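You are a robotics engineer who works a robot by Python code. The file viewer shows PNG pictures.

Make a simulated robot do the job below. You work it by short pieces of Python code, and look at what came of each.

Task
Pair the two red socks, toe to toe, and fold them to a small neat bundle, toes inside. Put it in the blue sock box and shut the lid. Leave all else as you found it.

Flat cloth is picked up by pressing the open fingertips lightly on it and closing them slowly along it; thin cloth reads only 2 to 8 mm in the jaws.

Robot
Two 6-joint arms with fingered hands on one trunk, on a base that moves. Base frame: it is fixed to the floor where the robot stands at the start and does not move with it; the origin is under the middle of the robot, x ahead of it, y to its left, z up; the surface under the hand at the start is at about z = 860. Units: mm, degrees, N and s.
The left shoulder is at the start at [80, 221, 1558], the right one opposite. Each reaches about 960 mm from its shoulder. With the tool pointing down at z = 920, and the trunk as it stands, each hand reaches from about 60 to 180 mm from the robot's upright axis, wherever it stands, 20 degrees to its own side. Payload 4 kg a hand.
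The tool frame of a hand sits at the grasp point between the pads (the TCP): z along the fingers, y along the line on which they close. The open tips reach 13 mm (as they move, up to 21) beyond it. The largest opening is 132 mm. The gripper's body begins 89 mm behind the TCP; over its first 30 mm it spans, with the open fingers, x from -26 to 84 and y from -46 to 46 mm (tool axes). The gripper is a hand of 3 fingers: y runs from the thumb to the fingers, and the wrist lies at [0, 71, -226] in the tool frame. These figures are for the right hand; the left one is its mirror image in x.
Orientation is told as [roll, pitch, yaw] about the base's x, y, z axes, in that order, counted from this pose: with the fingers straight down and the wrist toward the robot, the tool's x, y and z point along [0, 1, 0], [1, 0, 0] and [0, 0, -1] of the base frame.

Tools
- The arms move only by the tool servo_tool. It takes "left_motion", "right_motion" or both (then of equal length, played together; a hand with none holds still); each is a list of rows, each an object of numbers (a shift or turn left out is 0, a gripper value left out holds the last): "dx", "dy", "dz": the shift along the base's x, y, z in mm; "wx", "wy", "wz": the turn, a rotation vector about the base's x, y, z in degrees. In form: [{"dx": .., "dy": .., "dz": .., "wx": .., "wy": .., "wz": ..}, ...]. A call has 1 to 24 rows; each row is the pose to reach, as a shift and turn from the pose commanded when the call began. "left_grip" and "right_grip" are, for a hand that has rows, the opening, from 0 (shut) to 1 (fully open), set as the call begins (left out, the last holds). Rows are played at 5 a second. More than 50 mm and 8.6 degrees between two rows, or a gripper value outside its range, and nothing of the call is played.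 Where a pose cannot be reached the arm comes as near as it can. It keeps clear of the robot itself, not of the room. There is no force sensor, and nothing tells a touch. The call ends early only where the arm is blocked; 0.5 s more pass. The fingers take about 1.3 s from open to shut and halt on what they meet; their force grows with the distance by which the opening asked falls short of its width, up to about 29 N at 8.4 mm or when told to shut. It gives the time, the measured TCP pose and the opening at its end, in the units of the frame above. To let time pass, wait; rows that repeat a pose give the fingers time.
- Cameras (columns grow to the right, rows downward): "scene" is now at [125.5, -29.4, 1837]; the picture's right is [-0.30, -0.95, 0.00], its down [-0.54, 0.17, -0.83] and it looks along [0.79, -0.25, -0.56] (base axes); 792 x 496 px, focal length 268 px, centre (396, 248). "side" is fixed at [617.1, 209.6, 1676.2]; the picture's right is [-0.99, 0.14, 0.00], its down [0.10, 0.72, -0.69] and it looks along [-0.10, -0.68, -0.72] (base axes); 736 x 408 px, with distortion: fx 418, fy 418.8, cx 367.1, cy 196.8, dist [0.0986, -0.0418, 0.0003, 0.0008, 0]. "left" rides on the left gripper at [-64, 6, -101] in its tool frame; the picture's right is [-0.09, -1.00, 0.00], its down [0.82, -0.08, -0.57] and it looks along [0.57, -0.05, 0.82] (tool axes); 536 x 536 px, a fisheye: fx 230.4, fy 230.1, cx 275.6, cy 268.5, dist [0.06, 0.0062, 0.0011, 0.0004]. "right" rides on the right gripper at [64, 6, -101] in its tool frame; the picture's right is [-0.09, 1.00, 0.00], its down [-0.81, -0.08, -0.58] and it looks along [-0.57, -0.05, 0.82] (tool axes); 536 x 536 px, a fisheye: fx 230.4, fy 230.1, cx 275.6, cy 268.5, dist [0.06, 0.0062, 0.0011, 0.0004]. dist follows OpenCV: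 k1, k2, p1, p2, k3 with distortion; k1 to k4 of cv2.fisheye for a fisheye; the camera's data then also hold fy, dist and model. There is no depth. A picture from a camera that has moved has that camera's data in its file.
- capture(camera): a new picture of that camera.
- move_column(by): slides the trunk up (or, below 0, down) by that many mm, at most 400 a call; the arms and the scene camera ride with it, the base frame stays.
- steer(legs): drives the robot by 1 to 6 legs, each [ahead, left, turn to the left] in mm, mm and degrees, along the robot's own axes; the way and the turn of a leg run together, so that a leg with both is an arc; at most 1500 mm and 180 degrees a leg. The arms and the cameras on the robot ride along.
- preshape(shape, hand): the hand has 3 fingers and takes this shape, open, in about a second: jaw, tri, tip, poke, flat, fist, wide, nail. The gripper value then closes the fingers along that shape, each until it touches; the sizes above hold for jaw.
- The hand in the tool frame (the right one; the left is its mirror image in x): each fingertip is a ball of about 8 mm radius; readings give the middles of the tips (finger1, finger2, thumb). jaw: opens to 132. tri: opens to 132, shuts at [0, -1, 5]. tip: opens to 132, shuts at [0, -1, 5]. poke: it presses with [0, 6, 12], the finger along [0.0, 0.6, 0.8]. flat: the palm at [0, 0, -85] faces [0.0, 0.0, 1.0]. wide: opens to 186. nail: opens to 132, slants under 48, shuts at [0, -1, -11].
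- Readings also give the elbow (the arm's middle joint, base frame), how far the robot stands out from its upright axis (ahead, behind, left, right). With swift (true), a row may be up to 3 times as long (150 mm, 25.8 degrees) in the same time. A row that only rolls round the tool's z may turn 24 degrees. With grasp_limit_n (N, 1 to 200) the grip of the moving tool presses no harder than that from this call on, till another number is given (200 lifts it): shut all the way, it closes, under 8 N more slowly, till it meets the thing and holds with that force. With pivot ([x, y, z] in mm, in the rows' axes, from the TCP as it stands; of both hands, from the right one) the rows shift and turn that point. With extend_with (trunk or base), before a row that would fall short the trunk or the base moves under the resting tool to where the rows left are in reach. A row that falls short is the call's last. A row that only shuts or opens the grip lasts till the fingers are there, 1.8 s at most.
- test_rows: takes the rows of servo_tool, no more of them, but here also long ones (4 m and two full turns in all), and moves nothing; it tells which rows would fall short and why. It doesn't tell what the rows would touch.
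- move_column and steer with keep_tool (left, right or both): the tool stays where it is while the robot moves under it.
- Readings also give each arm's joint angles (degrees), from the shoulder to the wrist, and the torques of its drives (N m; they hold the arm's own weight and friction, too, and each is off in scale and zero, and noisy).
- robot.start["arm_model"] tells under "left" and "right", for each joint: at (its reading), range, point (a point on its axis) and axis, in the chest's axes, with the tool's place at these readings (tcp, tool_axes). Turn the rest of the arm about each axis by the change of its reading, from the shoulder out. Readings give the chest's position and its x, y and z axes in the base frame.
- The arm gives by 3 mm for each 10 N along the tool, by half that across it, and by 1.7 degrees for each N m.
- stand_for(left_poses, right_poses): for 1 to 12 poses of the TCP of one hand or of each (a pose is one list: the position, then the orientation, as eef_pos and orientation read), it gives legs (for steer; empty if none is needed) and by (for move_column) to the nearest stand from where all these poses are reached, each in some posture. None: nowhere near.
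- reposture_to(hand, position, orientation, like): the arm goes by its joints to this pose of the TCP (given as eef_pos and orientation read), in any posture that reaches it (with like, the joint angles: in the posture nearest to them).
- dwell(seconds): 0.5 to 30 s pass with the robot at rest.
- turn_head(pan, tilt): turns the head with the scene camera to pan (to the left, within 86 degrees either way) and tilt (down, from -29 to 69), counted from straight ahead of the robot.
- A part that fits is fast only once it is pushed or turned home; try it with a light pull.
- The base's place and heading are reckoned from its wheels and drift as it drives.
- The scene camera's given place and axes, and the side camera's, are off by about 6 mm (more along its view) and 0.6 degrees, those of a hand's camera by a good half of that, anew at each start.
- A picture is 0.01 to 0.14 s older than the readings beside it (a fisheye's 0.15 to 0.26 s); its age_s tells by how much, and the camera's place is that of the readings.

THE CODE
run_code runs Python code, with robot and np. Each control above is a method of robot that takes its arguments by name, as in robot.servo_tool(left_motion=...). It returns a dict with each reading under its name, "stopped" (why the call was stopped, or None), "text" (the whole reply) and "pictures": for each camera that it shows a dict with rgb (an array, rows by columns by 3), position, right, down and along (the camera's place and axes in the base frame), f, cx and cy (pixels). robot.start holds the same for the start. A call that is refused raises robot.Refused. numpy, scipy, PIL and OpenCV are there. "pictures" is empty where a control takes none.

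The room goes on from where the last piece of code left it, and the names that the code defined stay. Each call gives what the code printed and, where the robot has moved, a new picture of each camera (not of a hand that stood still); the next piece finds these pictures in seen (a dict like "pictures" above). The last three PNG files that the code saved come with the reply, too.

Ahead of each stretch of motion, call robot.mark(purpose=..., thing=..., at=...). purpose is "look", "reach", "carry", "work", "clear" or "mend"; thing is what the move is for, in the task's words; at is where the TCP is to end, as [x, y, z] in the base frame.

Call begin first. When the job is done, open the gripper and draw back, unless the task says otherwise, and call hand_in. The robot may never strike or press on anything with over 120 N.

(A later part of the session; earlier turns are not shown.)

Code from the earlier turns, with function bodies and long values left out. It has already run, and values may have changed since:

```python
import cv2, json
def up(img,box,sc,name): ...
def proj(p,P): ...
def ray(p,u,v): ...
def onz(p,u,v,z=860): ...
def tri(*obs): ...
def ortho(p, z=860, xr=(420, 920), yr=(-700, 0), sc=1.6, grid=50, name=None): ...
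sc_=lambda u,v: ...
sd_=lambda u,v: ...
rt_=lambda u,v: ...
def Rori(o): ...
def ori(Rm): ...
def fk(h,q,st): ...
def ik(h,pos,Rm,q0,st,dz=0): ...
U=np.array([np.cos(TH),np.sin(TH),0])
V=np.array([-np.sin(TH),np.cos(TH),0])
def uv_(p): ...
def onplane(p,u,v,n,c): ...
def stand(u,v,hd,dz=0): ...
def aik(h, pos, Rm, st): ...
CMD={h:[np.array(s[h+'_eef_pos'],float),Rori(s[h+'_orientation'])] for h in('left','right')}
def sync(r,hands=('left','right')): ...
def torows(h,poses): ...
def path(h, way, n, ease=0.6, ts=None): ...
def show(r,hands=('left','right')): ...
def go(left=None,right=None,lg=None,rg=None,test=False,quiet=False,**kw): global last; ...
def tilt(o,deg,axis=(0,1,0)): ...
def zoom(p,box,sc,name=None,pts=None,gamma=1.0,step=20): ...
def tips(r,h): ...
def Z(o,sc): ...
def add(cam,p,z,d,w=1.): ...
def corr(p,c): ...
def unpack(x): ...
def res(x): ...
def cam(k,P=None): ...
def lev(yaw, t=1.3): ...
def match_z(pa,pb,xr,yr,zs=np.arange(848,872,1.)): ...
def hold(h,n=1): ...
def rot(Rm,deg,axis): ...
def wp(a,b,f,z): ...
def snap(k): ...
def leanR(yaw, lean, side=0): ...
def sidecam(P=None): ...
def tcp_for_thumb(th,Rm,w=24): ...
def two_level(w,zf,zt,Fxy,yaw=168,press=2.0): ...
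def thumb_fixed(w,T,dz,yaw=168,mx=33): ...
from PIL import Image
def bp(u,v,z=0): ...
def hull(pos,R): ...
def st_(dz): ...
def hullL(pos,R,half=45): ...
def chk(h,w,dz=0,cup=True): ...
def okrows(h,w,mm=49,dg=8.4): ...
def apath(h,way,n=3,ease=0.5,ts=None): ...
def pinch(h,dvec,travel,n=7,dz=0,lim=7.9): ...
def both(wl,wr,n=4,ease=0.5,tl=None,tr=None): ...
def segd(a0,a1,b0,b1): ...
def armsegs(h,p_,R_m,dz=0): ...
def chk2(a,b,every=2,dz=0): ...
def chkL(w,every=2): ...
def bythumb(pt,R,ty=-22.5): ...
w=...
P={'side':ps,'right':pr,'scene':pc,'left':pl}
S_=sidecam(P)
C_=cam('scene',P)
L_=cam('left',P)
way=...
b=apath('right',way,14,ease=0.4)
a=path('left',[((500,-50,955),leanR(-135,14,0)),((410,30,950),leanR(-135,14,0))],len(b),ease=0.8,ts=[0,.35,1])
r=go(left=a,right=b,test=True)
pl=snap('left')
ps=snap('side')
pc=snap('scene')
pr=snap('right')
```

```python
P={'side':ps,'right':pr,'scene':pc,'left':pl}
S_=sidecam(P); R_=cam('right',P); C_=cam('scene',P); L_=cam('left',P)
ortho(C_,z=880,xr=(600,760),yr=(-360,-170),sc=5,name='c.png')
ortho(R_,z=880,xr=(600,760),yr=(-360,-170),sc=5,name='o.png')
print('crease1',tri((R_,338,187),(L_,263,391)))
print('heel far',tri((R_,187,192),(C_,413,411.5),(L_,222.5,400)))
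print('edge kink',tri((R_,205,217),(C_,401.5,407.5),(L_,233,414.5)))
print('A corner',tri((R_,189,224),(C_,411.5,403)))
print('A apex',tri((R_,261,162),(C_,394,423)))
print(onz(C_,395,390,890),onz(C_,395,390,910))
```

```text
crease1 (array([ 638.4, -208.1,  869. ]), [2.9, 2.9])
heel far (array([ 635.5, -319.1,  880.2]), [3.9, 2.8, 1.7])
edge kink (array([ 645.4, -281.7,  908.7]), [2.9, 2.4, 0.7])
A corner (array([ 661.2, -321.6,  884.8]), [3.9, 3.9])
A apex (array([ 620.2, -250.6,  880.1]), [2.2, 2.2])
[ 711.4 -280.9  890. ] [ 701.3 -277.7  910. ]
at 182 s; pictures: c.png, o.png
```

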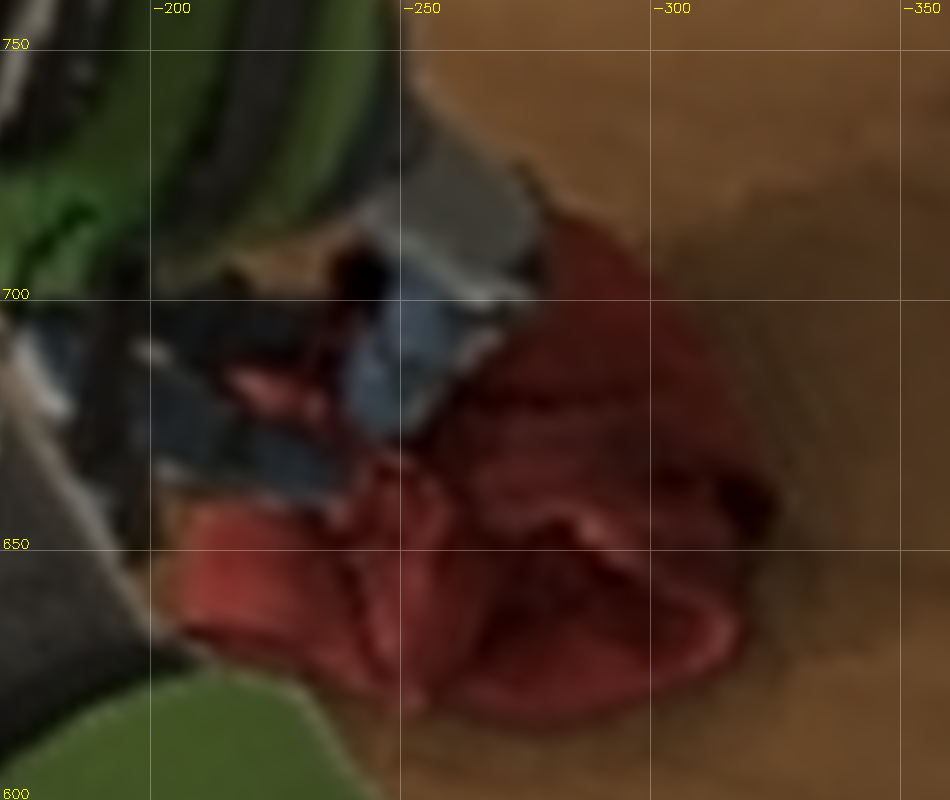

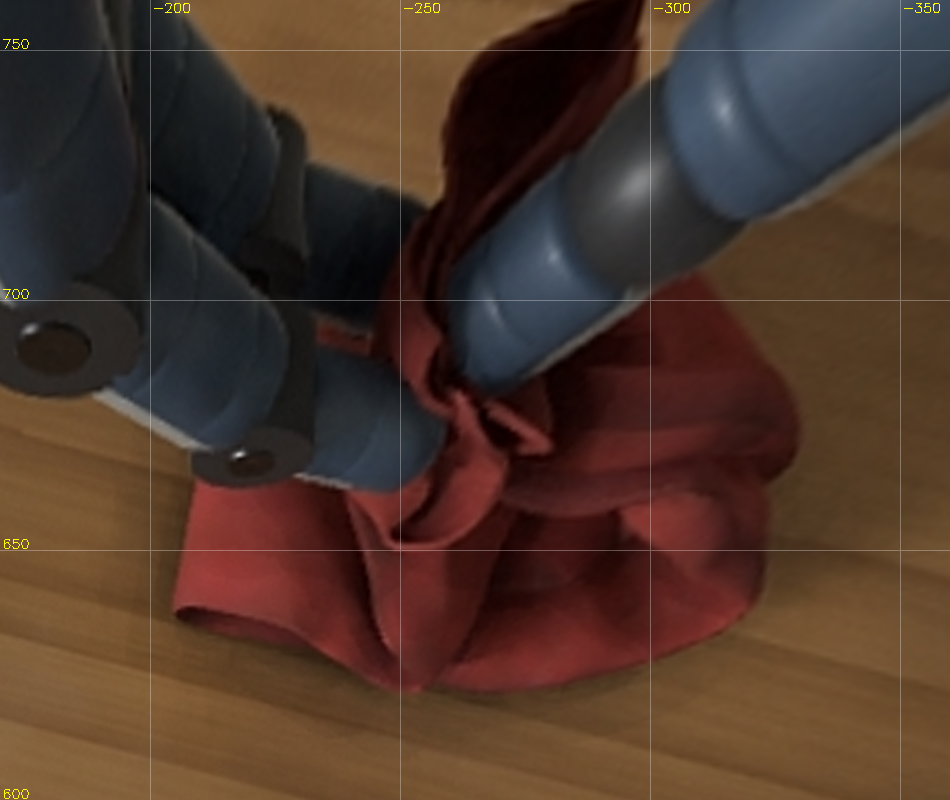

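```python
ps={k:snap(k) for k in ('scene','side','left','right')}
for k,p in ps.items(): print(k,p['rgb'].shape, proj(p,np.array([[660,-260,880.]])))
zoom(ps['right'],(100,100,536,536),2,'a.png')
c=proj(ps['scene'],np.array([[660,-260,880.]]))[0].astype(int)
zoom(ps['scene'],(c[0]-50,c[1]-40,c[0]+50,c[1]+40),9,'b.png')
c=proj(ps['side'],np.array([[660,-260,880.]]))[0].astype(int)
zoom(ps['side'],(c[0]-70,c[1]-55,c[0]+70,c[1]+55),7,'c.png')
```

```text
scene (496, 792, 3) [[395.8 411.5]]
side (408, 736, 3) [[315.3 300.3]]
left (536, 536, 3) [[251.  405.3]]
right (536, 536, 3) [[260.  214.9]]
at 182 s; pictures: a.png, b.png, c.png
```

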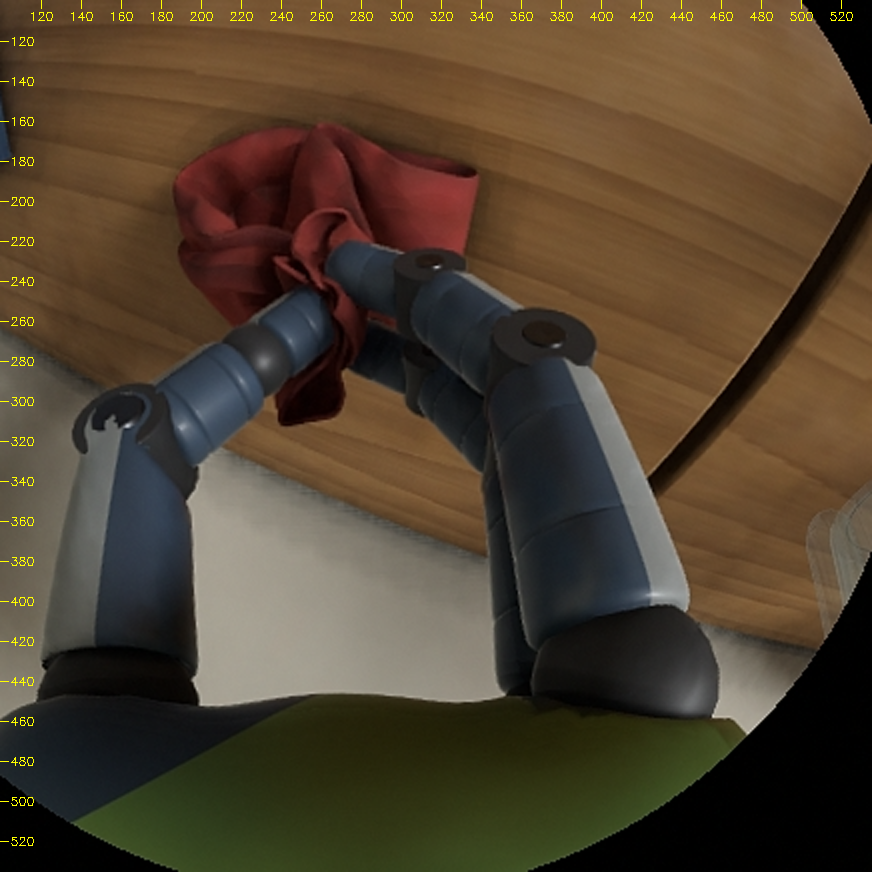

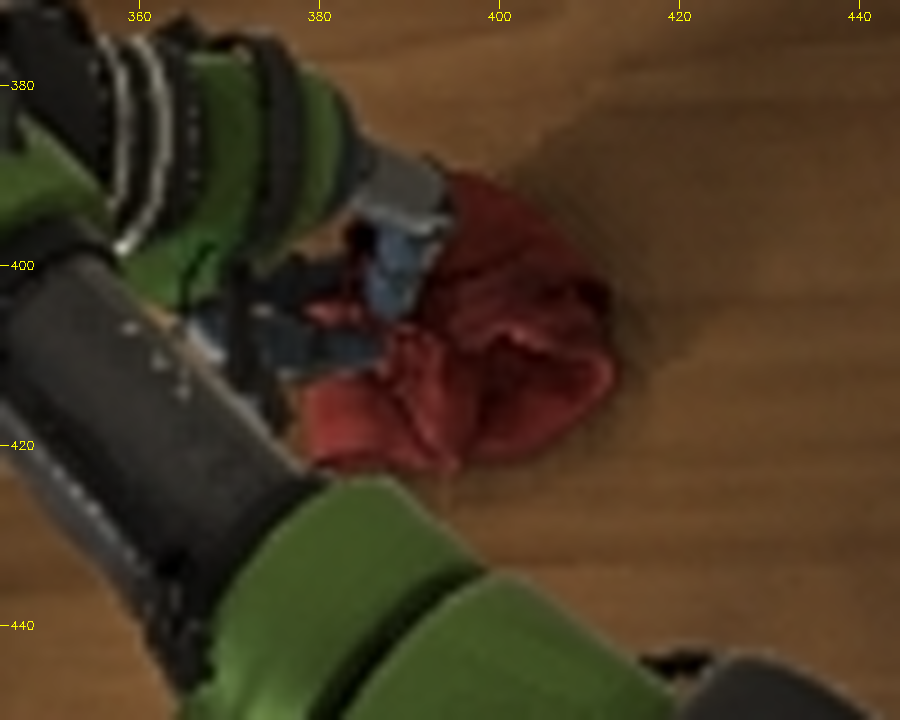

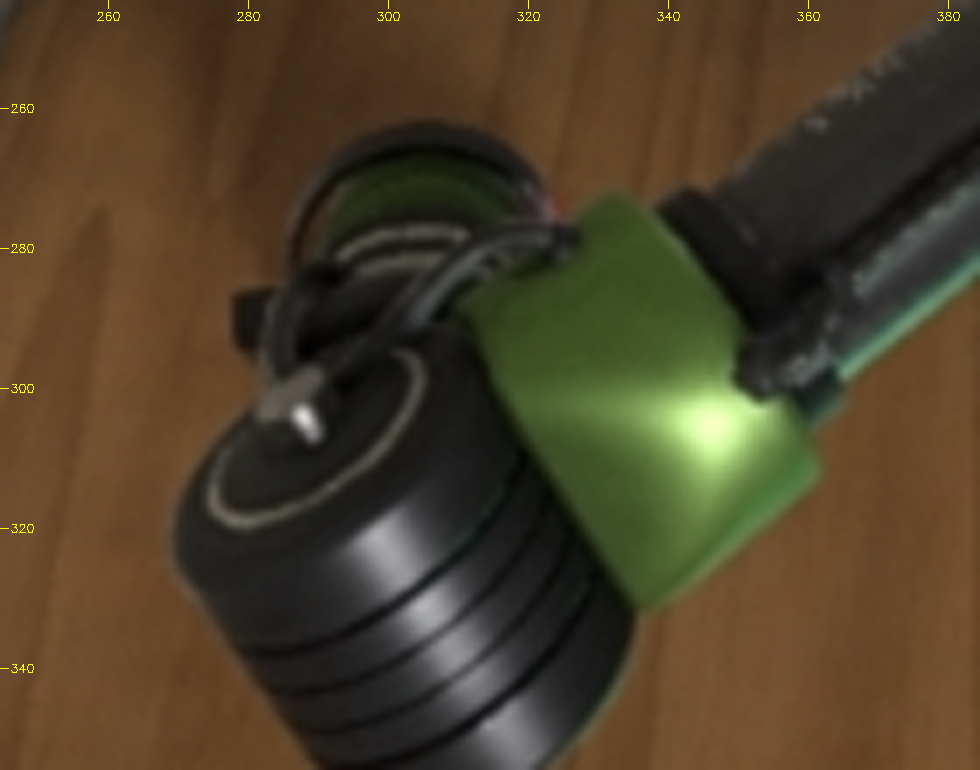

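```python
zoom(ps['right'],(170,145,350,325),5,'a.png',gamma=0.7)
zoom(ps['left'],(200,365,300,445),9,'b.png',gamma=0.7)
ortho(ps['right'],z=875,xr=(590,750),yr=(-350,-170),sc=5,grid=20,name='c.png');
```

```text
at 182 s; pictures: a.png, b.png, c.png
```

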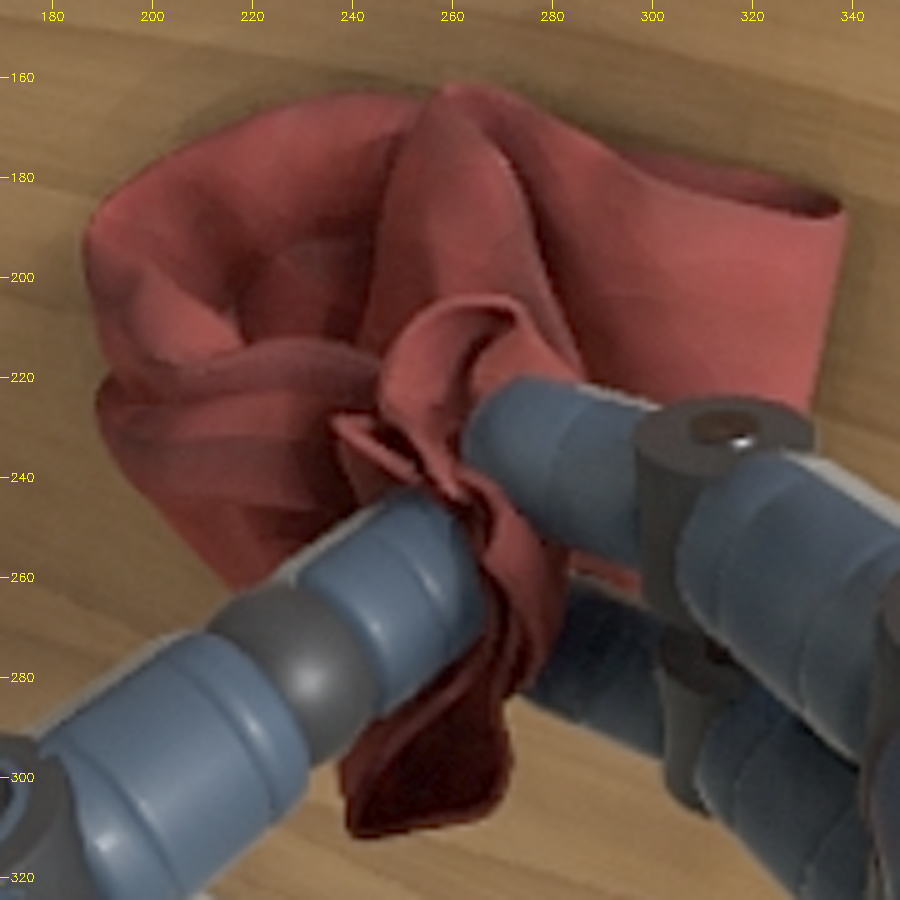

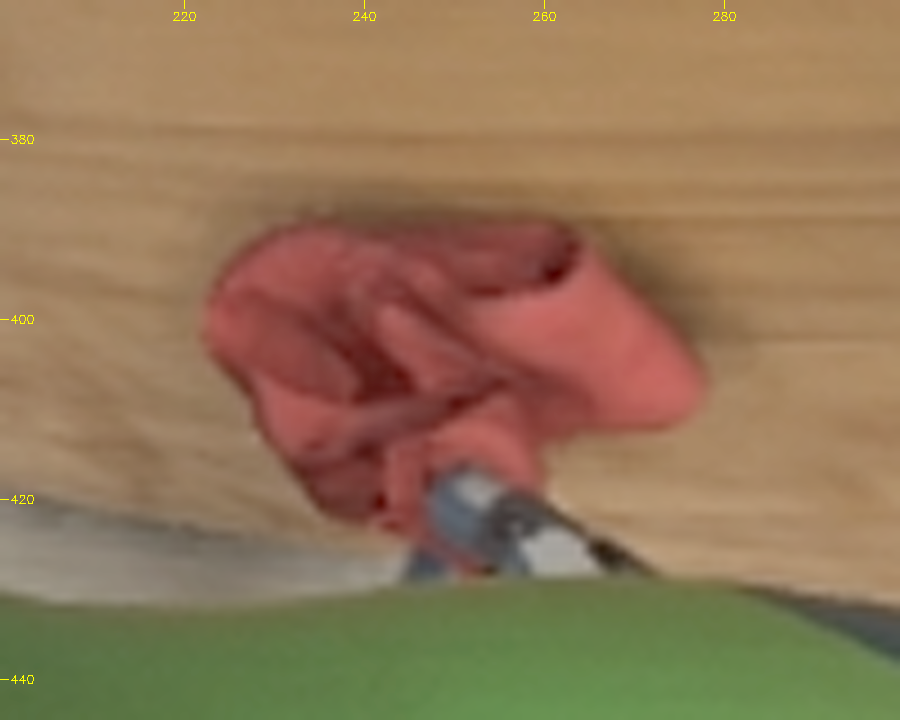

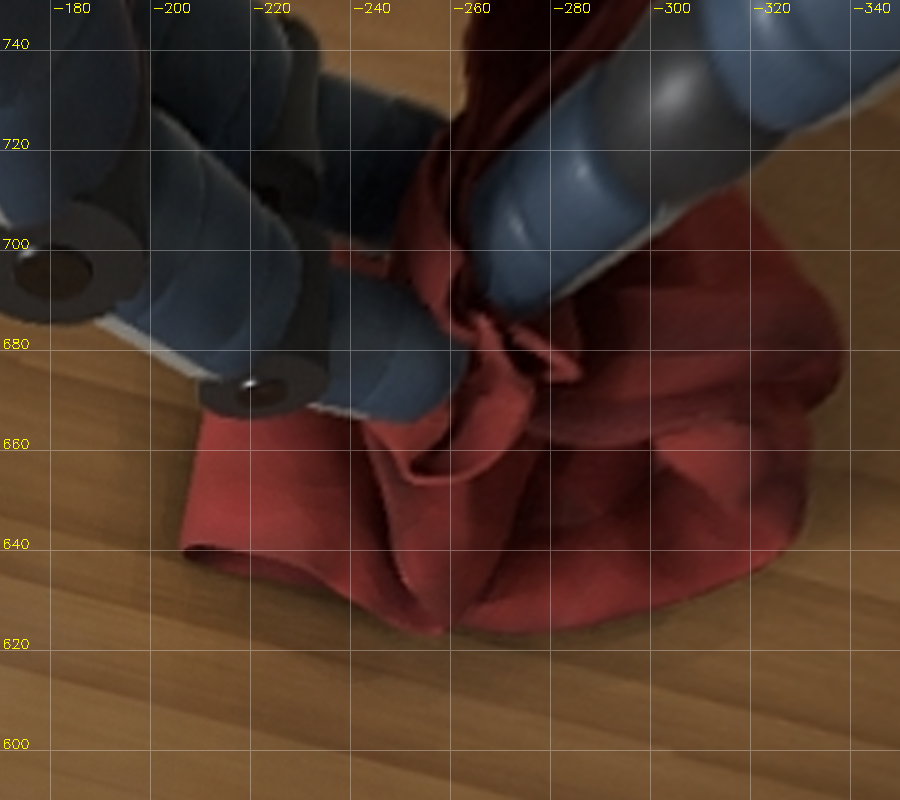

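```python
w=apath('right',[((648,-203,916),leanR(86,-22,0))],4)
chk('right',w)
robot.mark(purpose='work',thing='red socks, folding the cuffs over the toes',at=[648,-203,916])
go(right=w)
def look(name='a.png'):
    pr=snap('right'); psn=snap('scene'); pl=snap('left')
    zoom(pr,(150,125,370,345),4,name,gamma=0.7)
    c=proj(psn,np.array([[660,-260,880.]]))[0].astype(int)
    zoom(psn,(c[0]-50,c[1]-40,c[0]+50,c[1]+40),9,'b.png',gamma=0.7)
    zoom(pl,(200,365,300,445),9,'c.png',gamma=0.7)
    return pr,psn,pl
pr,psn,pl=look()
```

```text
[ 662. -223.  923.] [ -29.   25.    0.   55.  -54. -111.  -65.] 672 zmin 911 cup 133 umax 739 vmin -111
[ 656. -216.  920.] [ -30.   25.    0.   54.  -53. -112.  -63.] 674 zmin 908 cup 124 umax 733 vmin -105
[ 651. -208.  918.] [ -31.   26.    0.   52.  -52. -113.  -61.] 677 zmin 906 cup 116 umax 726 vmin -99
[ 648. -203.  916.] [ -31.   26.    0.   51.  -51. -114.  -60.] 679 zmin 904 cup 110 umax 722 vmin -95
t 183.4 stopped None
right [ 646.5 -205.9  916.2] [ 0.1 21.9 86.2] w 0.0 | cmd [ 648. -203.  916.] [ 0. 22. 86.]
   tips [[12.7, 2.7, 6.6], [-12.0, 3.6, 5.6], [-0.4, -9.7, 4.6]] q [-31.5, 24.3, 0.0, 54.6, -52.0, -114.5, -61.1] tq [0.65, 13.95, -1.34, 7.24, -0.49, -0.61, 0.1]
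at 183 s; pictures: scene, right, side, a.png, b.png, c.png
```

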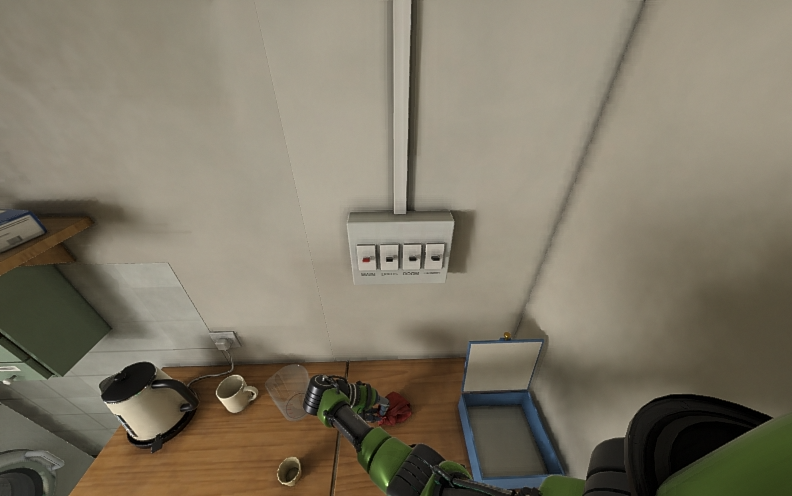

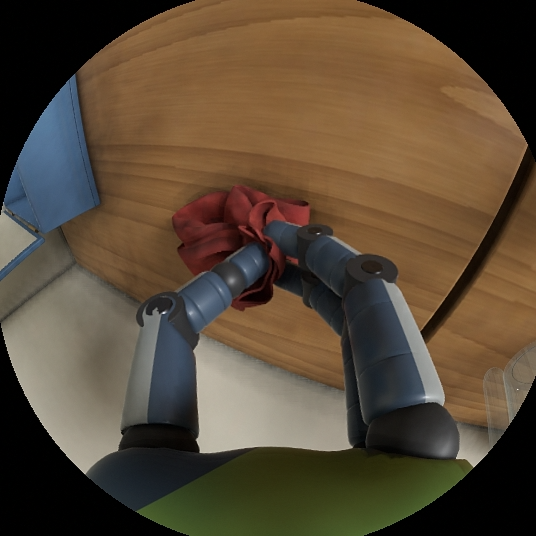

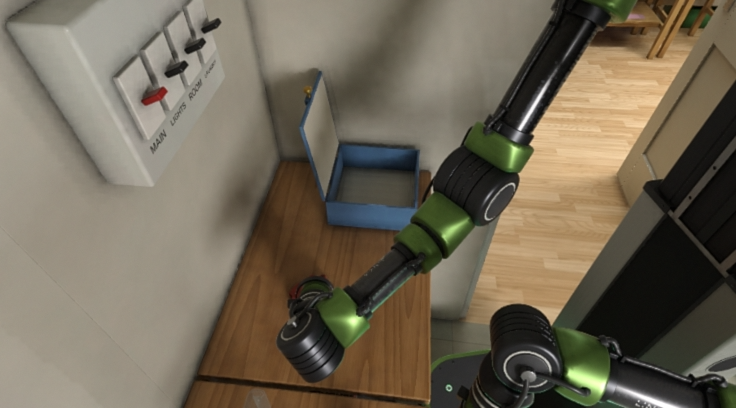

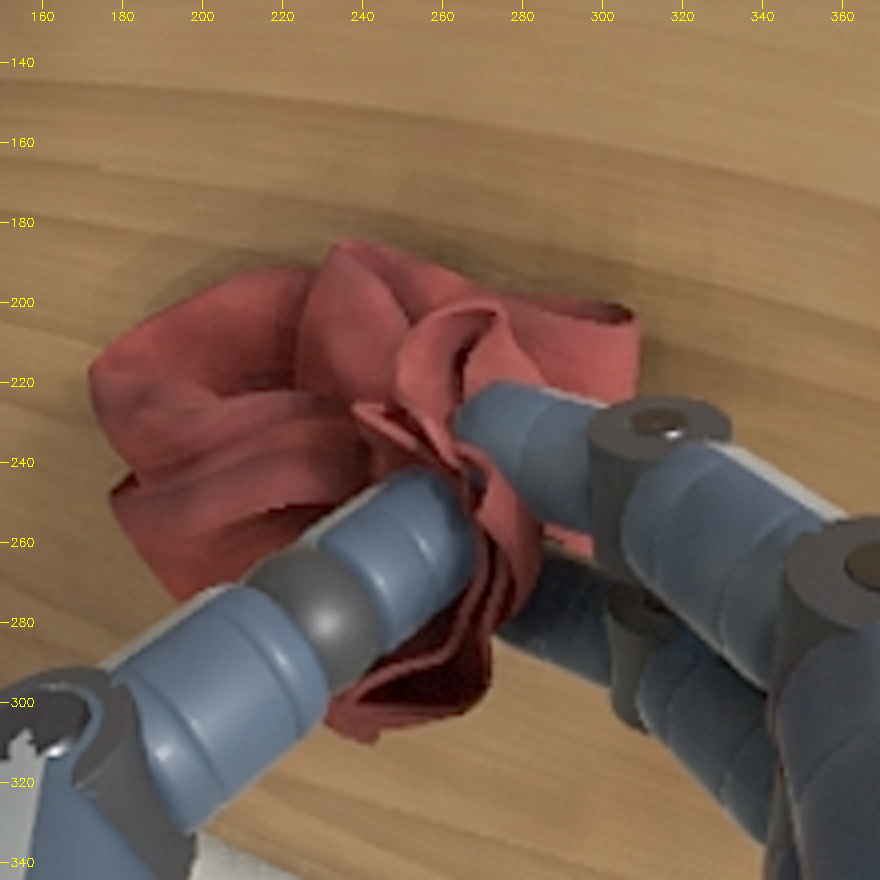

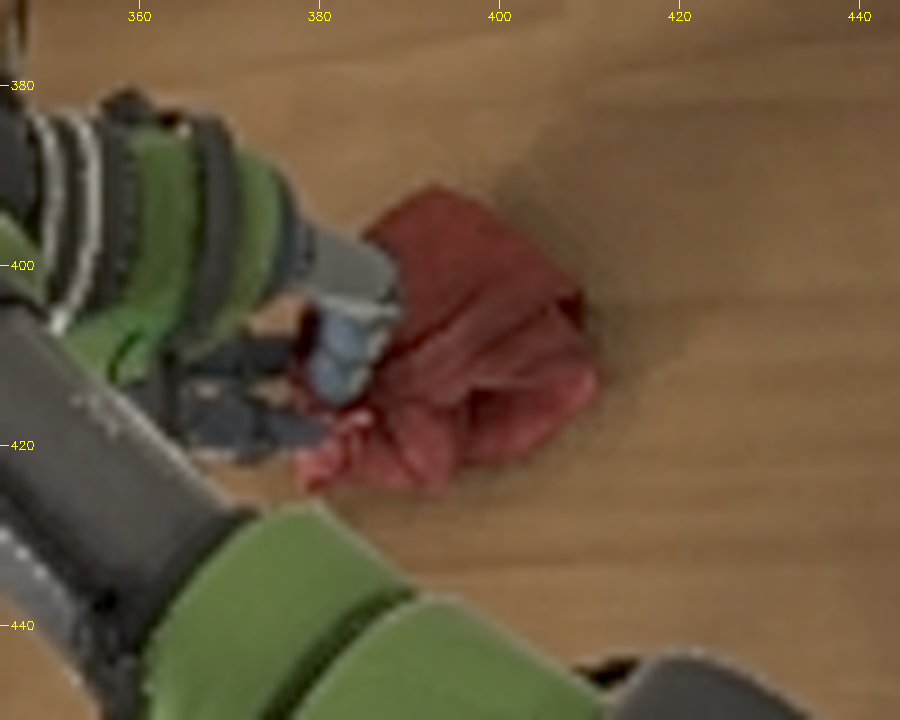

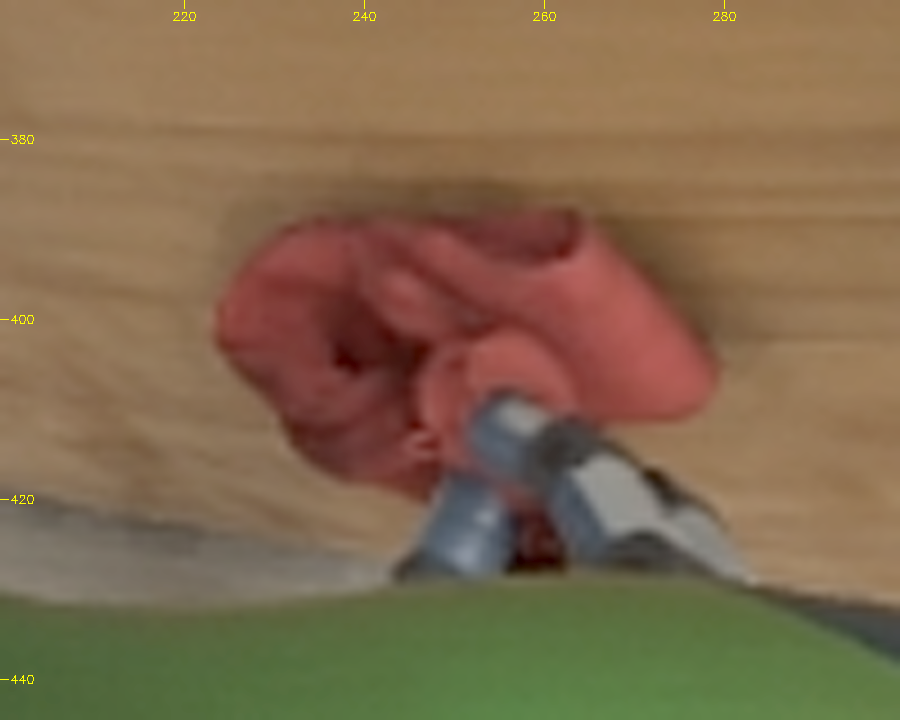

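```python
ortho(pr,z=872,xr=(590,750),yr=(-350,-170),sc=5,grid=20,name='a.png');
ortho(psn,z=875,xr=(590,750),yr=(-350,-170),sc=5,grid=20,name='b.png');
zoom(pr,(160,175,320,315),6,'c.png',gamma=0.6);
```

```text
at 183 s; pictures: a.png, b.png, c.png
```

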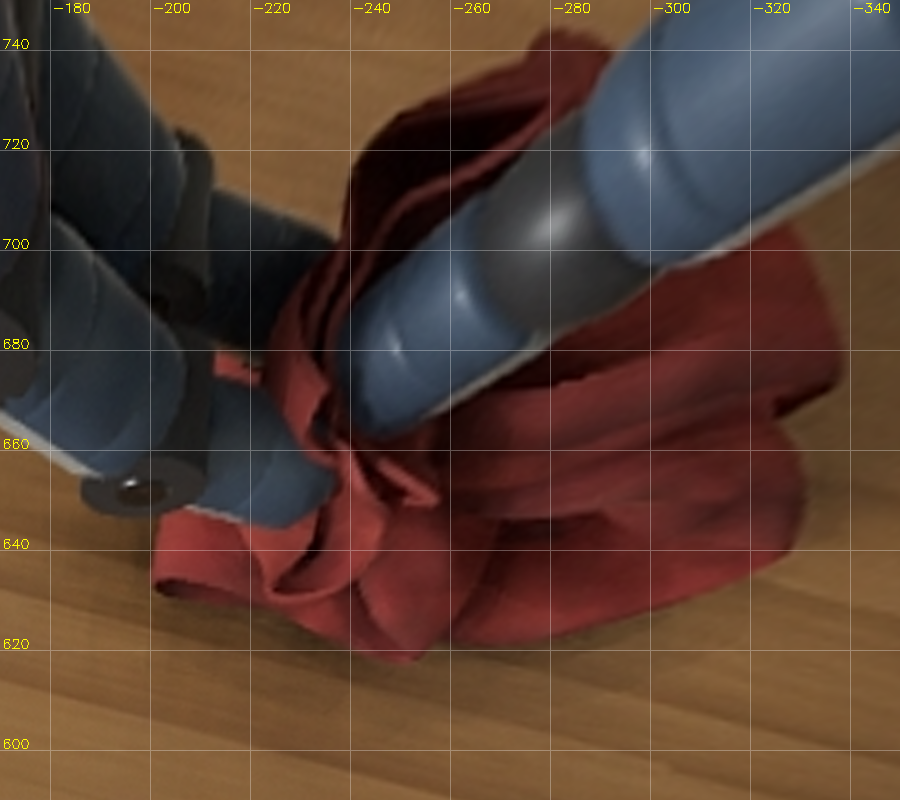

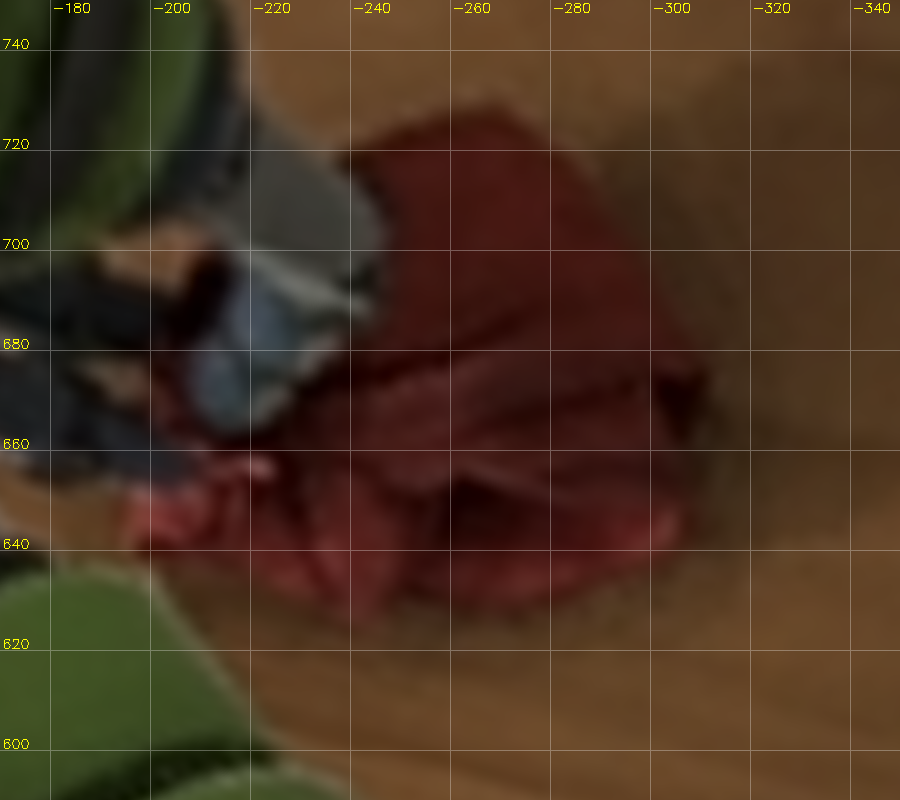

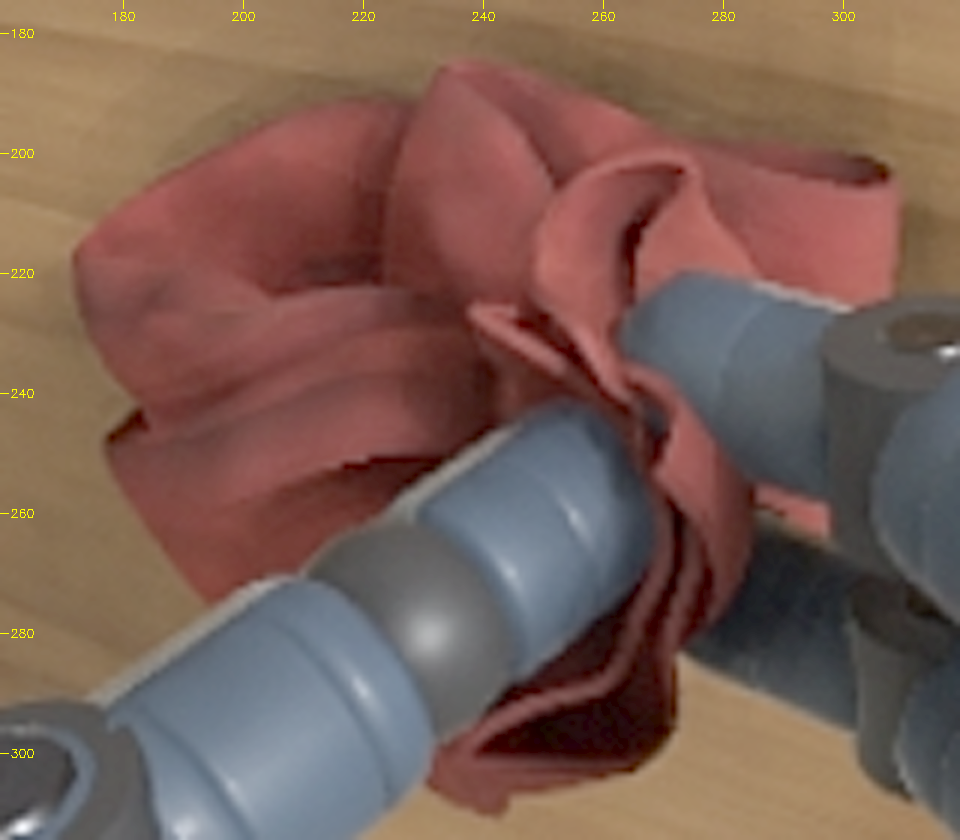

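```python
def handsph(h,pos,R,half=9):
    s=1 if h=='right' else -1; S=[]
    def chain(ps,rs,n=5):
        for (a,ra),(b,rb) in zip(zip(ps,rs),list(zip(ps,rs))[1:]):
            for t in np.linspace(0,1,n): S.append(np.r_[np.array(a)*(1-t)+np.array(b)*t,ra*(1-t)+rb*t])
    ky=max(54,half+8)
    for x in (12,-12): chain([(x,half,5),(x*1.2,ky,-36),(x*1.2,32,-89)],[8.5,13,14])
    chain([(0,-half,4),(0,-ky-8,-36),(0,-32,-89)],[8.5,13,14])
    for x in (-12,10,32):
        for y in (-32,0,32):
            for z in (-103,-124): S.append([x*s,y,z,15])
    for z in (-108,-122):
        for y in (-6,6,18): S.append([66*s,y,z,20])
    chain([(0,0,-150),(0,0,-226)],[48,50]); chain([(0,0,-226),(0,71,-226)],[50,55])
    S=np.array(S,float); return np.asarray(pos)+S[:,:3]@R.T,S[:,3]
def allsph(h,pos,R,half=9,dz=0):
    c,r=handsph(h,pos,R,half); q,D,pts=aik(h,pos,R,st_(dz))
    t=np.linspace(0,1,10)[:,None]
    c=np.r_[c,pts[1]+(pts[3]-pts[1])*t,pts[3]+(pts[5]-pts[3])*t]; r=np.r_[r,np.linspace(55,60,10),np.linspace(55,45,10)]
    return c,r,q,D
def gap2(l,r_,hl=9,hr=9,dz=0):
    cl,rl,ql,Dl=allsph('left',*l,hl,dz); cr,rr,qr,Dr=allsph('right',*r_,hr,dz)
    d=np.linalg.norm(cl[:,None]-cr[None],axis=-1)-rl[:,None]-rr[None]
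    i,j=np.unravel_index(d.argmin(),d.shape)
    return 'gap %.0f at %s | L q %s D %.0f zmin %.0f | R q %s D %.0f'%(d.min(),cl[i].round(),ql[3:].round(),Dl,(cl[:,2]-rl).min(),qr[3:].round(),Dr)
for rp in [CMD['right'],(np.array([655,-210,940.]),leanR(90,-20)),(np.array([655,-160,920.]),leanR(90,-15))]:
  print(rp[0])
  for yaw,lean,side in [(180,-45,0),(170,-45,0),(-170,-45,0),(180,-40,15),(-90,0,-45),(-110,0,-45),(-135,-30,-30)]:
    R=leanR(yaw,lean,side); tp=np.array([638,-238,882.])
    print('  ',yaw,lean,side,gap2((tp,R),rp))
```

```text
[ 648. -203.  916.]
   180 -45 0 gap -20 at [ 642. -238.  955.] | L q [  52. -100.  -59.  -63.] D 678 zmin 856 | R q [  52.  -51. -114.  -60.] D 679
   170 -45 0 gap -20 at [ 642. -239.  955.] | L q [  59. -106.  -47.  -62.] D 661 zmin 856 | R q [  52.  -51. -114.  -60.] D 679
   -170 -45 0 gap -20 at [ 642. -237.  955.] | L q [ 41. -95. -70. -61.] D 699 zmin 856 | R q [  52.  -51. -114.  -60.] D 679
   180 -40 15 gap -6 at [ 648. -257.  952.] | L q [ 47. -93. -60. -82.] D 689 zmin 858 | R q [  52.  -51. -114.  -60.] D 679
   -90 0 -45 gap -27 at [ 389. -167. 1134.] | L q [ 41. -53. -91.  -4.] D 698 zmin 861 | R q [  52.  -51. -114.  -60.] D 679
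   -110 0 -45 gap -12 at [ 635. -171.  907.] | L q [ 60. -59. -77. -22.] D 659 zmin 861 | R q [  52.  -51. -114.  -60.] D 679
   -135 -30 -30 gap -14 at [ 376. -166. 1124.] | L q [ 38. -73. -85. -32.] D 703 zmin 860 | R q [  52.  -51. -114.  -60.] D 679
[ 655. -210.  940.]
   180 -45 0 gap -13 at [ 656. -238.  951.] | L q [  52. -100.  -59.  -63.] D 678 zmin 856 | R q [  62.  -54. -113.  -69.] D 653
   170 -45 0 gap -10 at [ 656. -241.  951.] | L q [  59. -106.  -47.  -62.] D 661 zmin 856 | R q [  62.  -54. -113.  -69.] D 653
   -170 -45 0 gap -16 at [ 656. -235.  951.] | L q [ 41. -95. -70. -61.] D 699 zmin 856 | R q [  62.  -54. -113.  -69.] D 653
   180 -40 15 gap 1 at [ 648. -257.  952.] | L q [ 47. -93. -60. -82.] D 689 zmin 858 | R q [  62.  -54. -113.  -69.] D 653
   -90 0 -45 gap -33 at [ 389. -167. 1134.] | L q [ 41. -53. -91.  -4.] D 698 zmin 861 | R q [  62.  -54. -113.  -69.] D 653
   -110 0 -45 gap 6 at [ 403. -162. 1085.] | L q [ 60. -59. -77. -22.] D 659 zmin 861 | R q [  62.  -54. -113.  -69.] D 653
   -135 -30 -30 gap -20 at [ 641. -191.  936.] | L q [ 38. -73. -85. -32.] D 703 zmin 860 | R q [  62.  -54. -113.  -69.] D 653
[ 655. -160.  920.]
   180 -45 0 gap 8 at [ 656. -238.  951.] | L q [  52. -100.  -59.  -63.] D 678 zmin 856 | R q [  55.  -47. -111.  -62.] D 672
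   170 -45 0 gap 8 at [ 642. -239.  955.] | L q [  59. -106.  -47.  -62.] D 661 zmin 856 | R q [  55.  -47. -111.  -62.] D 672
   -170 -45 0 gap 5 at [ 656. -235.  951.] | L q [ 41. -95. -70. -61.] D 699 zmin 856 | R q [  55.  -47. -111.  -62.] D 672
   180 -40 15 gap 24 at [ 648. -257.  952.] | L q [ 47. -93. -60. -82.] D 689 zmin 858 | R q [  55.  -47. -111.  -62.] D 672
   -90 0 -45 gap -29 at [ 389. -167. 1134.] | L q [ 41. -53. -91.  -4.] D 698 zmin 861 | R q [  55.  -47. -111.  -62.] D 672
   -110 0 -45 gap -1 at [ 635. -171.  907.] | L q [ 60. -59. -77. -22.] D 659 zmin 861 | R q [  55.  -47. -111.  -62.] D 672
   -135 -30 -30 gap -16 at [ 376. -166. 1124.] | L q [ 38. -73. -85. -32.] D 703 zmin 860 | R q [  55.  -47. -111.  -62.] D 672
at 183 s; pictures: none, as the robot has not moved
```

```python
import itertools,time
def Lpose(yaw,side,half,mid,lean=None):
    # thumb tip and the lowest finger tip level; mid = the point midway between these two tip centres
    best=None
    for ln in np.arange(-25,25,0.5):
        R=leanR(yaw,ln,side); th=R@np.array([0,-half,4.]); fs=[R@np.array([x,half,5.]) for x in(12,-12)]
        f=min(fs,key=lambda a:a[2])
        if best is None or abs(f[2]-th[2])<best[0]: best=(abs(f[2]-th[2]),ln,R,th,f)
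    _,ln,R,th,f=best
    return np.asarray(mid,float)-(th+f)/2,R,ln
res=[]
t0=time.time()
Rc={}
for ry,rl,rs in itertools.product((70,86,100),(-22,-10,0),(0,-12)):
    Rm=leanR(ry,rl,rs); out=[]
    for p in ([655,-203,920],[655,-168,916]):
        try: out.append(allsph('right',np.array(p,float),Rm,9,0))
        except Exception as e: out=None;break
    if out and all(abs(o[2][5])<114.5 and o[3]<718 for o in out): Rc[(ry,rl,rs)]=out
print(len(Rc),list(Rc))
for ly,ls in itertools.product((-140,-125,-110,-100),(-30,-40,-48)):
    p,Rm,ln=Lpose(ly,ls,16,(638,-258,878))
    cl,rl_,ql,Dl=allsph('left',p,Rm,16,0)
    for k,out in Rc.items():
        g=min((np.linalg.norm(cl[:,None]-o[0][None],axis=-1)-rl_[:,None]-o[1][None]).min() for o in out)
        res.append((round(g),ly,ls,ln,k,round(Dl),round((cl[:,2]-rl_).min())))
res.sort(reverse=True)
for r in res[:25]: print(r)
print(time.time()-t0)
```

```text
11 [(86, -22, 0), (86, -10, 0), (86, -10, -12), (86, 0, 0), (86, 0, -12), (100, -22, 0), (100, -22, -12), (100, -10, 0), (100, -10, -12), (100, 0, 0), (100, 0, -12)]
(0, -100, -48, np.float64(24.5), (100, 0, -12), 635, 869)
(-1, -100, -48, np.float64(24.5), (86, 0, -12), 635, 869)
(-2, -100, -48, np.float64(24.5), (100, -10, -12), 635, 869)
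(-2, -100, -48, np.float64(24.5), (86, -10, -12), 635, 869)
(-5, -100, -48, np.float64(24.5), (100, -22, -12), 635, 869)
(-5, -100, -48, np.float64(24.5), (86, -10, 0), 635, 869)
(-6, -100, -40, np.float64(20.0), (100, 0, -12), 637, 869)
(-6, -100, -40, np.float64(20.0), (100, -10, -12), 637, 869)
(-6, -100, -40, np.float64(20.0), (86, 0, -12), 637, 869)
(-6, -100, -48, np.float64(24.5), (86, -22, 0), 635, 869)
(-6, -110, -48, np.float64(24.5), (100, 0, -12), 627, 869)
(-7, -100, -40, np.float64(20.0), (86, -10, -12), 637, 869)
(-7, -100, -48, np.float64(24.5), (86, 0, 0), 635, 869)
(-8, -100, -40, np.float64(20.0), (100, -22, -12), 637, 869)
(-8, -100, -48, np.float64(24.5), (100, 0, 0), 635, 869)
(-8, -110, -48, np.float64(24.5), (86, 0, -12), 627, 869)
(-8, -110, -48, np.float64(24.5), (86, -10, -12), 627, 869)
(-9, -110, -48, np.float64(24.5), (100, -10, -12), 627, 869)
(-11, -100, -48, np.float64(24.5), (100, -10, 0), 635, 869)
(-12, -110, -40, np.float64(20.0), (86, -10, -12), 628, 869)
(-13, -110, -40, np.float64(20.0), (100, 0, -12), 628, 869)
(-13, -110, -40, np.float64(20.0), (86, 0, -12), 628, 869)
(-13, -110, -48, np.float64(24.5), (100, -22, -12), 627, 869)
(-15, -125, -48, np.float64(24.5), (86, 0, -12), 625, 869)
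(-18, -110, -40, np.float64(20.0), (100, -10, -12), 628, 869)
1.0402140617370605
at 183 s; pictures: none, as the robot has not moved
```

```python
P=lambda u,v,z: u*np.array(U)+v*np.array(V)+np.array([0,0,z],float)
zp=885.5
way=[((657,-214,zp),leanR(88,-22)),((632,-205,zp),leanR(110,-22)),((578,-203,zp),leanR(140,-22)),((510,-207,zp),leanR(156,-22)),((440,-210,zp),leanR(162,-22))]
for p_,R_m in way:
    q,D,pts=aik('right',np.array(p_,float),R_m,st_(0)); print(p_,uv_(np.array(p_,float)),q.round(),round(D),'elbow',pts[3].round(),uv_(pts[3]),'wrist',pts[5].round())
    print('    ',gap2(CMD['left'],(np.array(p_,float),R_m),18))
go(right=[(np.array(p_,float),R_m) for p_,R_m in way],test=True);
# sandwich pose test
for ln in (-45,-60,-75):
    R_m=leanR(165.5,ln); p_=P(450,-95,878)
    q,D,pts=aik('right',p_,R_m,st_(0)); print(ln,q.round(),round(D),pts[3].round(),uv_(pts[3]),pts[5].round())
    go(right=[(np.array(a,float),b) for a,b in way]+[(p_,R_m)],test=True);
```

```text
(657, -214, 885.5) [689.7 -42.7 885.5] [ -30.   28.    0.   42.  -51. -107.  -56.] 697 elbow [ 396. -222. 1218.] [ 438.6 -115.7 1218.1] wrist [ 662.  -65. 1068.]
     gap 102 at [ 400.   20. 1186.] | L q [ 124.  -24.  -89. -111.] D 403 zmin 933 | R q [  42.  -51. -107.  -56.] D 697
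(632, -205, 885.5) [663.2 -40.2 885.5] [-35.  14.   0.  64. -59. -98. -72.] 647 elbow [ 315. -256. 1174.] [ 369.4 -168.9 1174.4] wrist [ 581.  -65. 1068.]
     gap 87 at [ 436.   56. 1096.] | L q [ 124.  -24.  -89. -111.] D 403 zmin 933 | R q [ 64. -59. -98. -72.] D 647
(578, -203, 885.5) [610.4 -51.8 885.5] [-41.  -6.   0.  88. -63. -79. -87.] 570 elbow [ 214. -329. 1153.] [ 289.4 -265.  1152.6] wrist [ 463. -108. 1068.]
     gap 62 at [ 407.    7. 1033.] | L q [ 124.  -24.  -89. -111.] D 403 zmin 933 | R q [ 88. -63. -79. -87.] D 570
(510, -207, 885.5) [545.6 -72.7 885.5] [-48. -19.   0. 100. -63. -70. -89.] 522 elbow [ 155. -396. 1163.] [ 249.2 -344.3 1163. ] wrist [ 373. -147. 1068.]
     gap 85 at [389. -11. 998.] | L q [ 124.  -24.  -89. -111.] D 403 zmin 933 | R q [100. -63. -70. -89.] D 522
(440, -210, 885.5) [478.6 -93.1 885.5] [-62. -28.   0. 105. -64. -76. -83.] 497 elbow [ 149. -454. 1180.] [ 257.7 -402.7 1179.7] wrist [ 298. -165. 1068.]
     gap 122 at [ 400.   20. 1186.] | L q [ 124.  -24.  -89. -111.] D 403 zmin 933 | R q [105. -64. -76. -83.] D 497
every row is in reach
right fingertips at the last pose, as now bent (base frame): [[436.0, -225.0, 878.0], [442.0, -201.0, 879.0], [450.0, -217.0, 885.0]]
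-45 [ -90.  -24.    0.   88.  -78. -101.  -62.] 570 [ 215. -445. 1171.] [ 319.3 -377.2 1170.9] [ 211. -154.  987.]
every row is in reach
right fingertips at the last pose, as now bent (base frame): [[411.0, -220.0, 871.0], [415.0, -197.0, 871.0], [421.0, -211.0, 882.0]]
-60 [ -97.  -17.    0.   71.  -85. -113.  -55.] 628 [ 222. -402. 1160.] [ 315.9 -333.9 1159.9] [ 191. -149.  929.]
every row is in reach
right fingertips at the last pose, as now bent (base frame): [[412.0, -221.0, 872.0], [417.0, -197.0, 871.0], [420.0, -210.0, 884.0]]
-75 [ -98.   -7.    0.   47.  -90. -124.  -45.] 687 [ 214. -338. 1153.] [ 292.3 -273.7 1152.7] [ 186. -148.  867.]
right hand would fall short: row 6 (row 6: joint 5 at its end (1 is at the shoulder); short by 8.0 mm and 14.0 degrees; another posture of the arm reaches the last pose; with extend_with the robot looks for a place from which the rows are in reach)
right fingertips at the last pose, as now bent (base frame): [[414.0, -221.0, 873.0], [418.0, -197.0, 872.0], [418.0, -210.0, 886.0]]
at 183 s; pictures: scene, side
```

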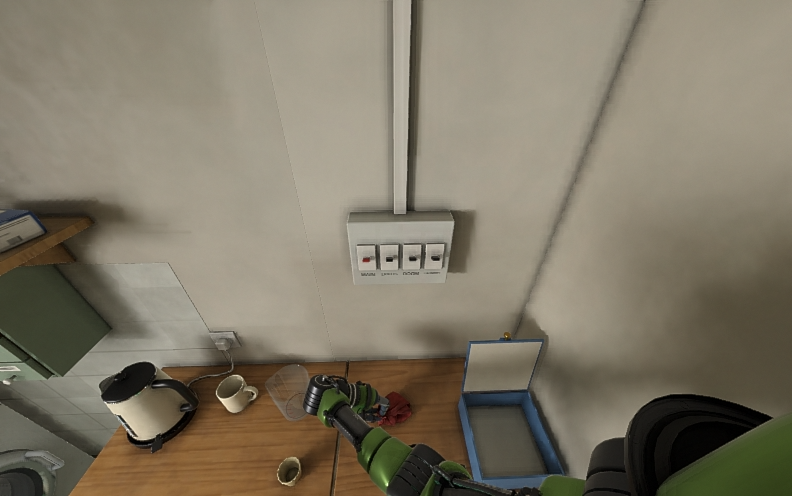

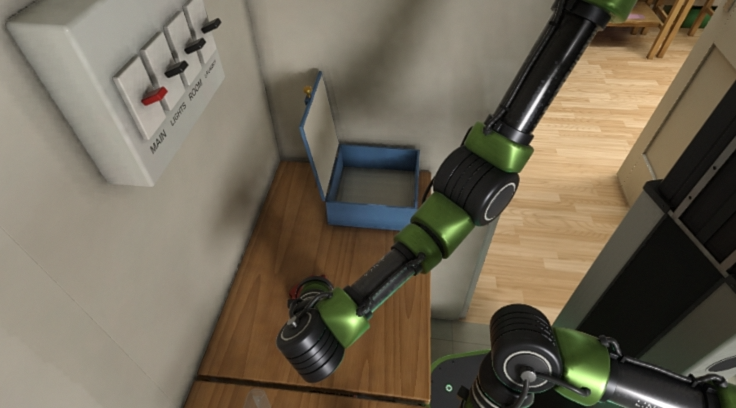

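```python
robot.mark(purpose='carry',thing='red socks, sliding the folded pair to the table edge',at=[440,-210,885])
w0=path('right',[((655,-212,900),leanR(87,-22)),((657,-215,zp),leanR(88,-22))],4,ease=0.6)
sv=CMD['right']; CMD['right']=[w0[-1][0],w0[-1][1]]
w1=path('right',way[1:3],11,ease=0.4)
CMD['right']=sv
w=w0+w1; print(okrows('right',w))
go(right=w)
def look(name='a.png',at=None,z=875):
    pr=snap('right'); psn=snap('scene'); pl=snap('left'); sd=snap('side')
    at=CMD['right'][0] if at is None else np.array(at,float)
    zoom(pr,(130,125,370,365),4,name,gamma=0.7)
    ims=[]
    for p,hw in ((psn,40),(sd,55),(pl,70)):
        c=proj(p,np.array([[at[0],at[1],z]]))[0].astype(int); H,W=p['rgb'].shape[:2]
        x0=int(np.clip(c[0]-hw,0,W-2*hw)); y0=int(np.clip(c[1]-hw,0,H-2*hw))
        ims.append(cv2.resize(zoom(p,(x0,y0,x0+2*hw,y0+2*hw),640/(2*hw),None,gamma=0.7),(640,640)))
    Image.fromarray(np.hstack(ims[:2])).save('b.png'); Image.fromarray(ims[2]).save('c.png')
    return pr,psn,pl,sd
pr,psn,pl,sd=look(at=(610,-230))
```

```text
True
t 187.5 stopped None
right [ 576.4 -207.2  884.5] [ -0.1  22.2 140.1] w 0.0 | cmd [ 578.  -203.   885.5] [  0.  22. 140.]
   tips [[12.7, 2.7, 6.6], [-12.0, 3.6, 5.6], [-0.4, -9.7, 4.6]] q [-41.5, -6.5, 0.0, 88.6, -63.0, -79.1, -86.6] tq [0.06, 5.37, -1.34, 6.39, -0.47, -0.27, 0.15]
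at 187 s; pictures: scene, right, side, a.png, b.png, c.png
```

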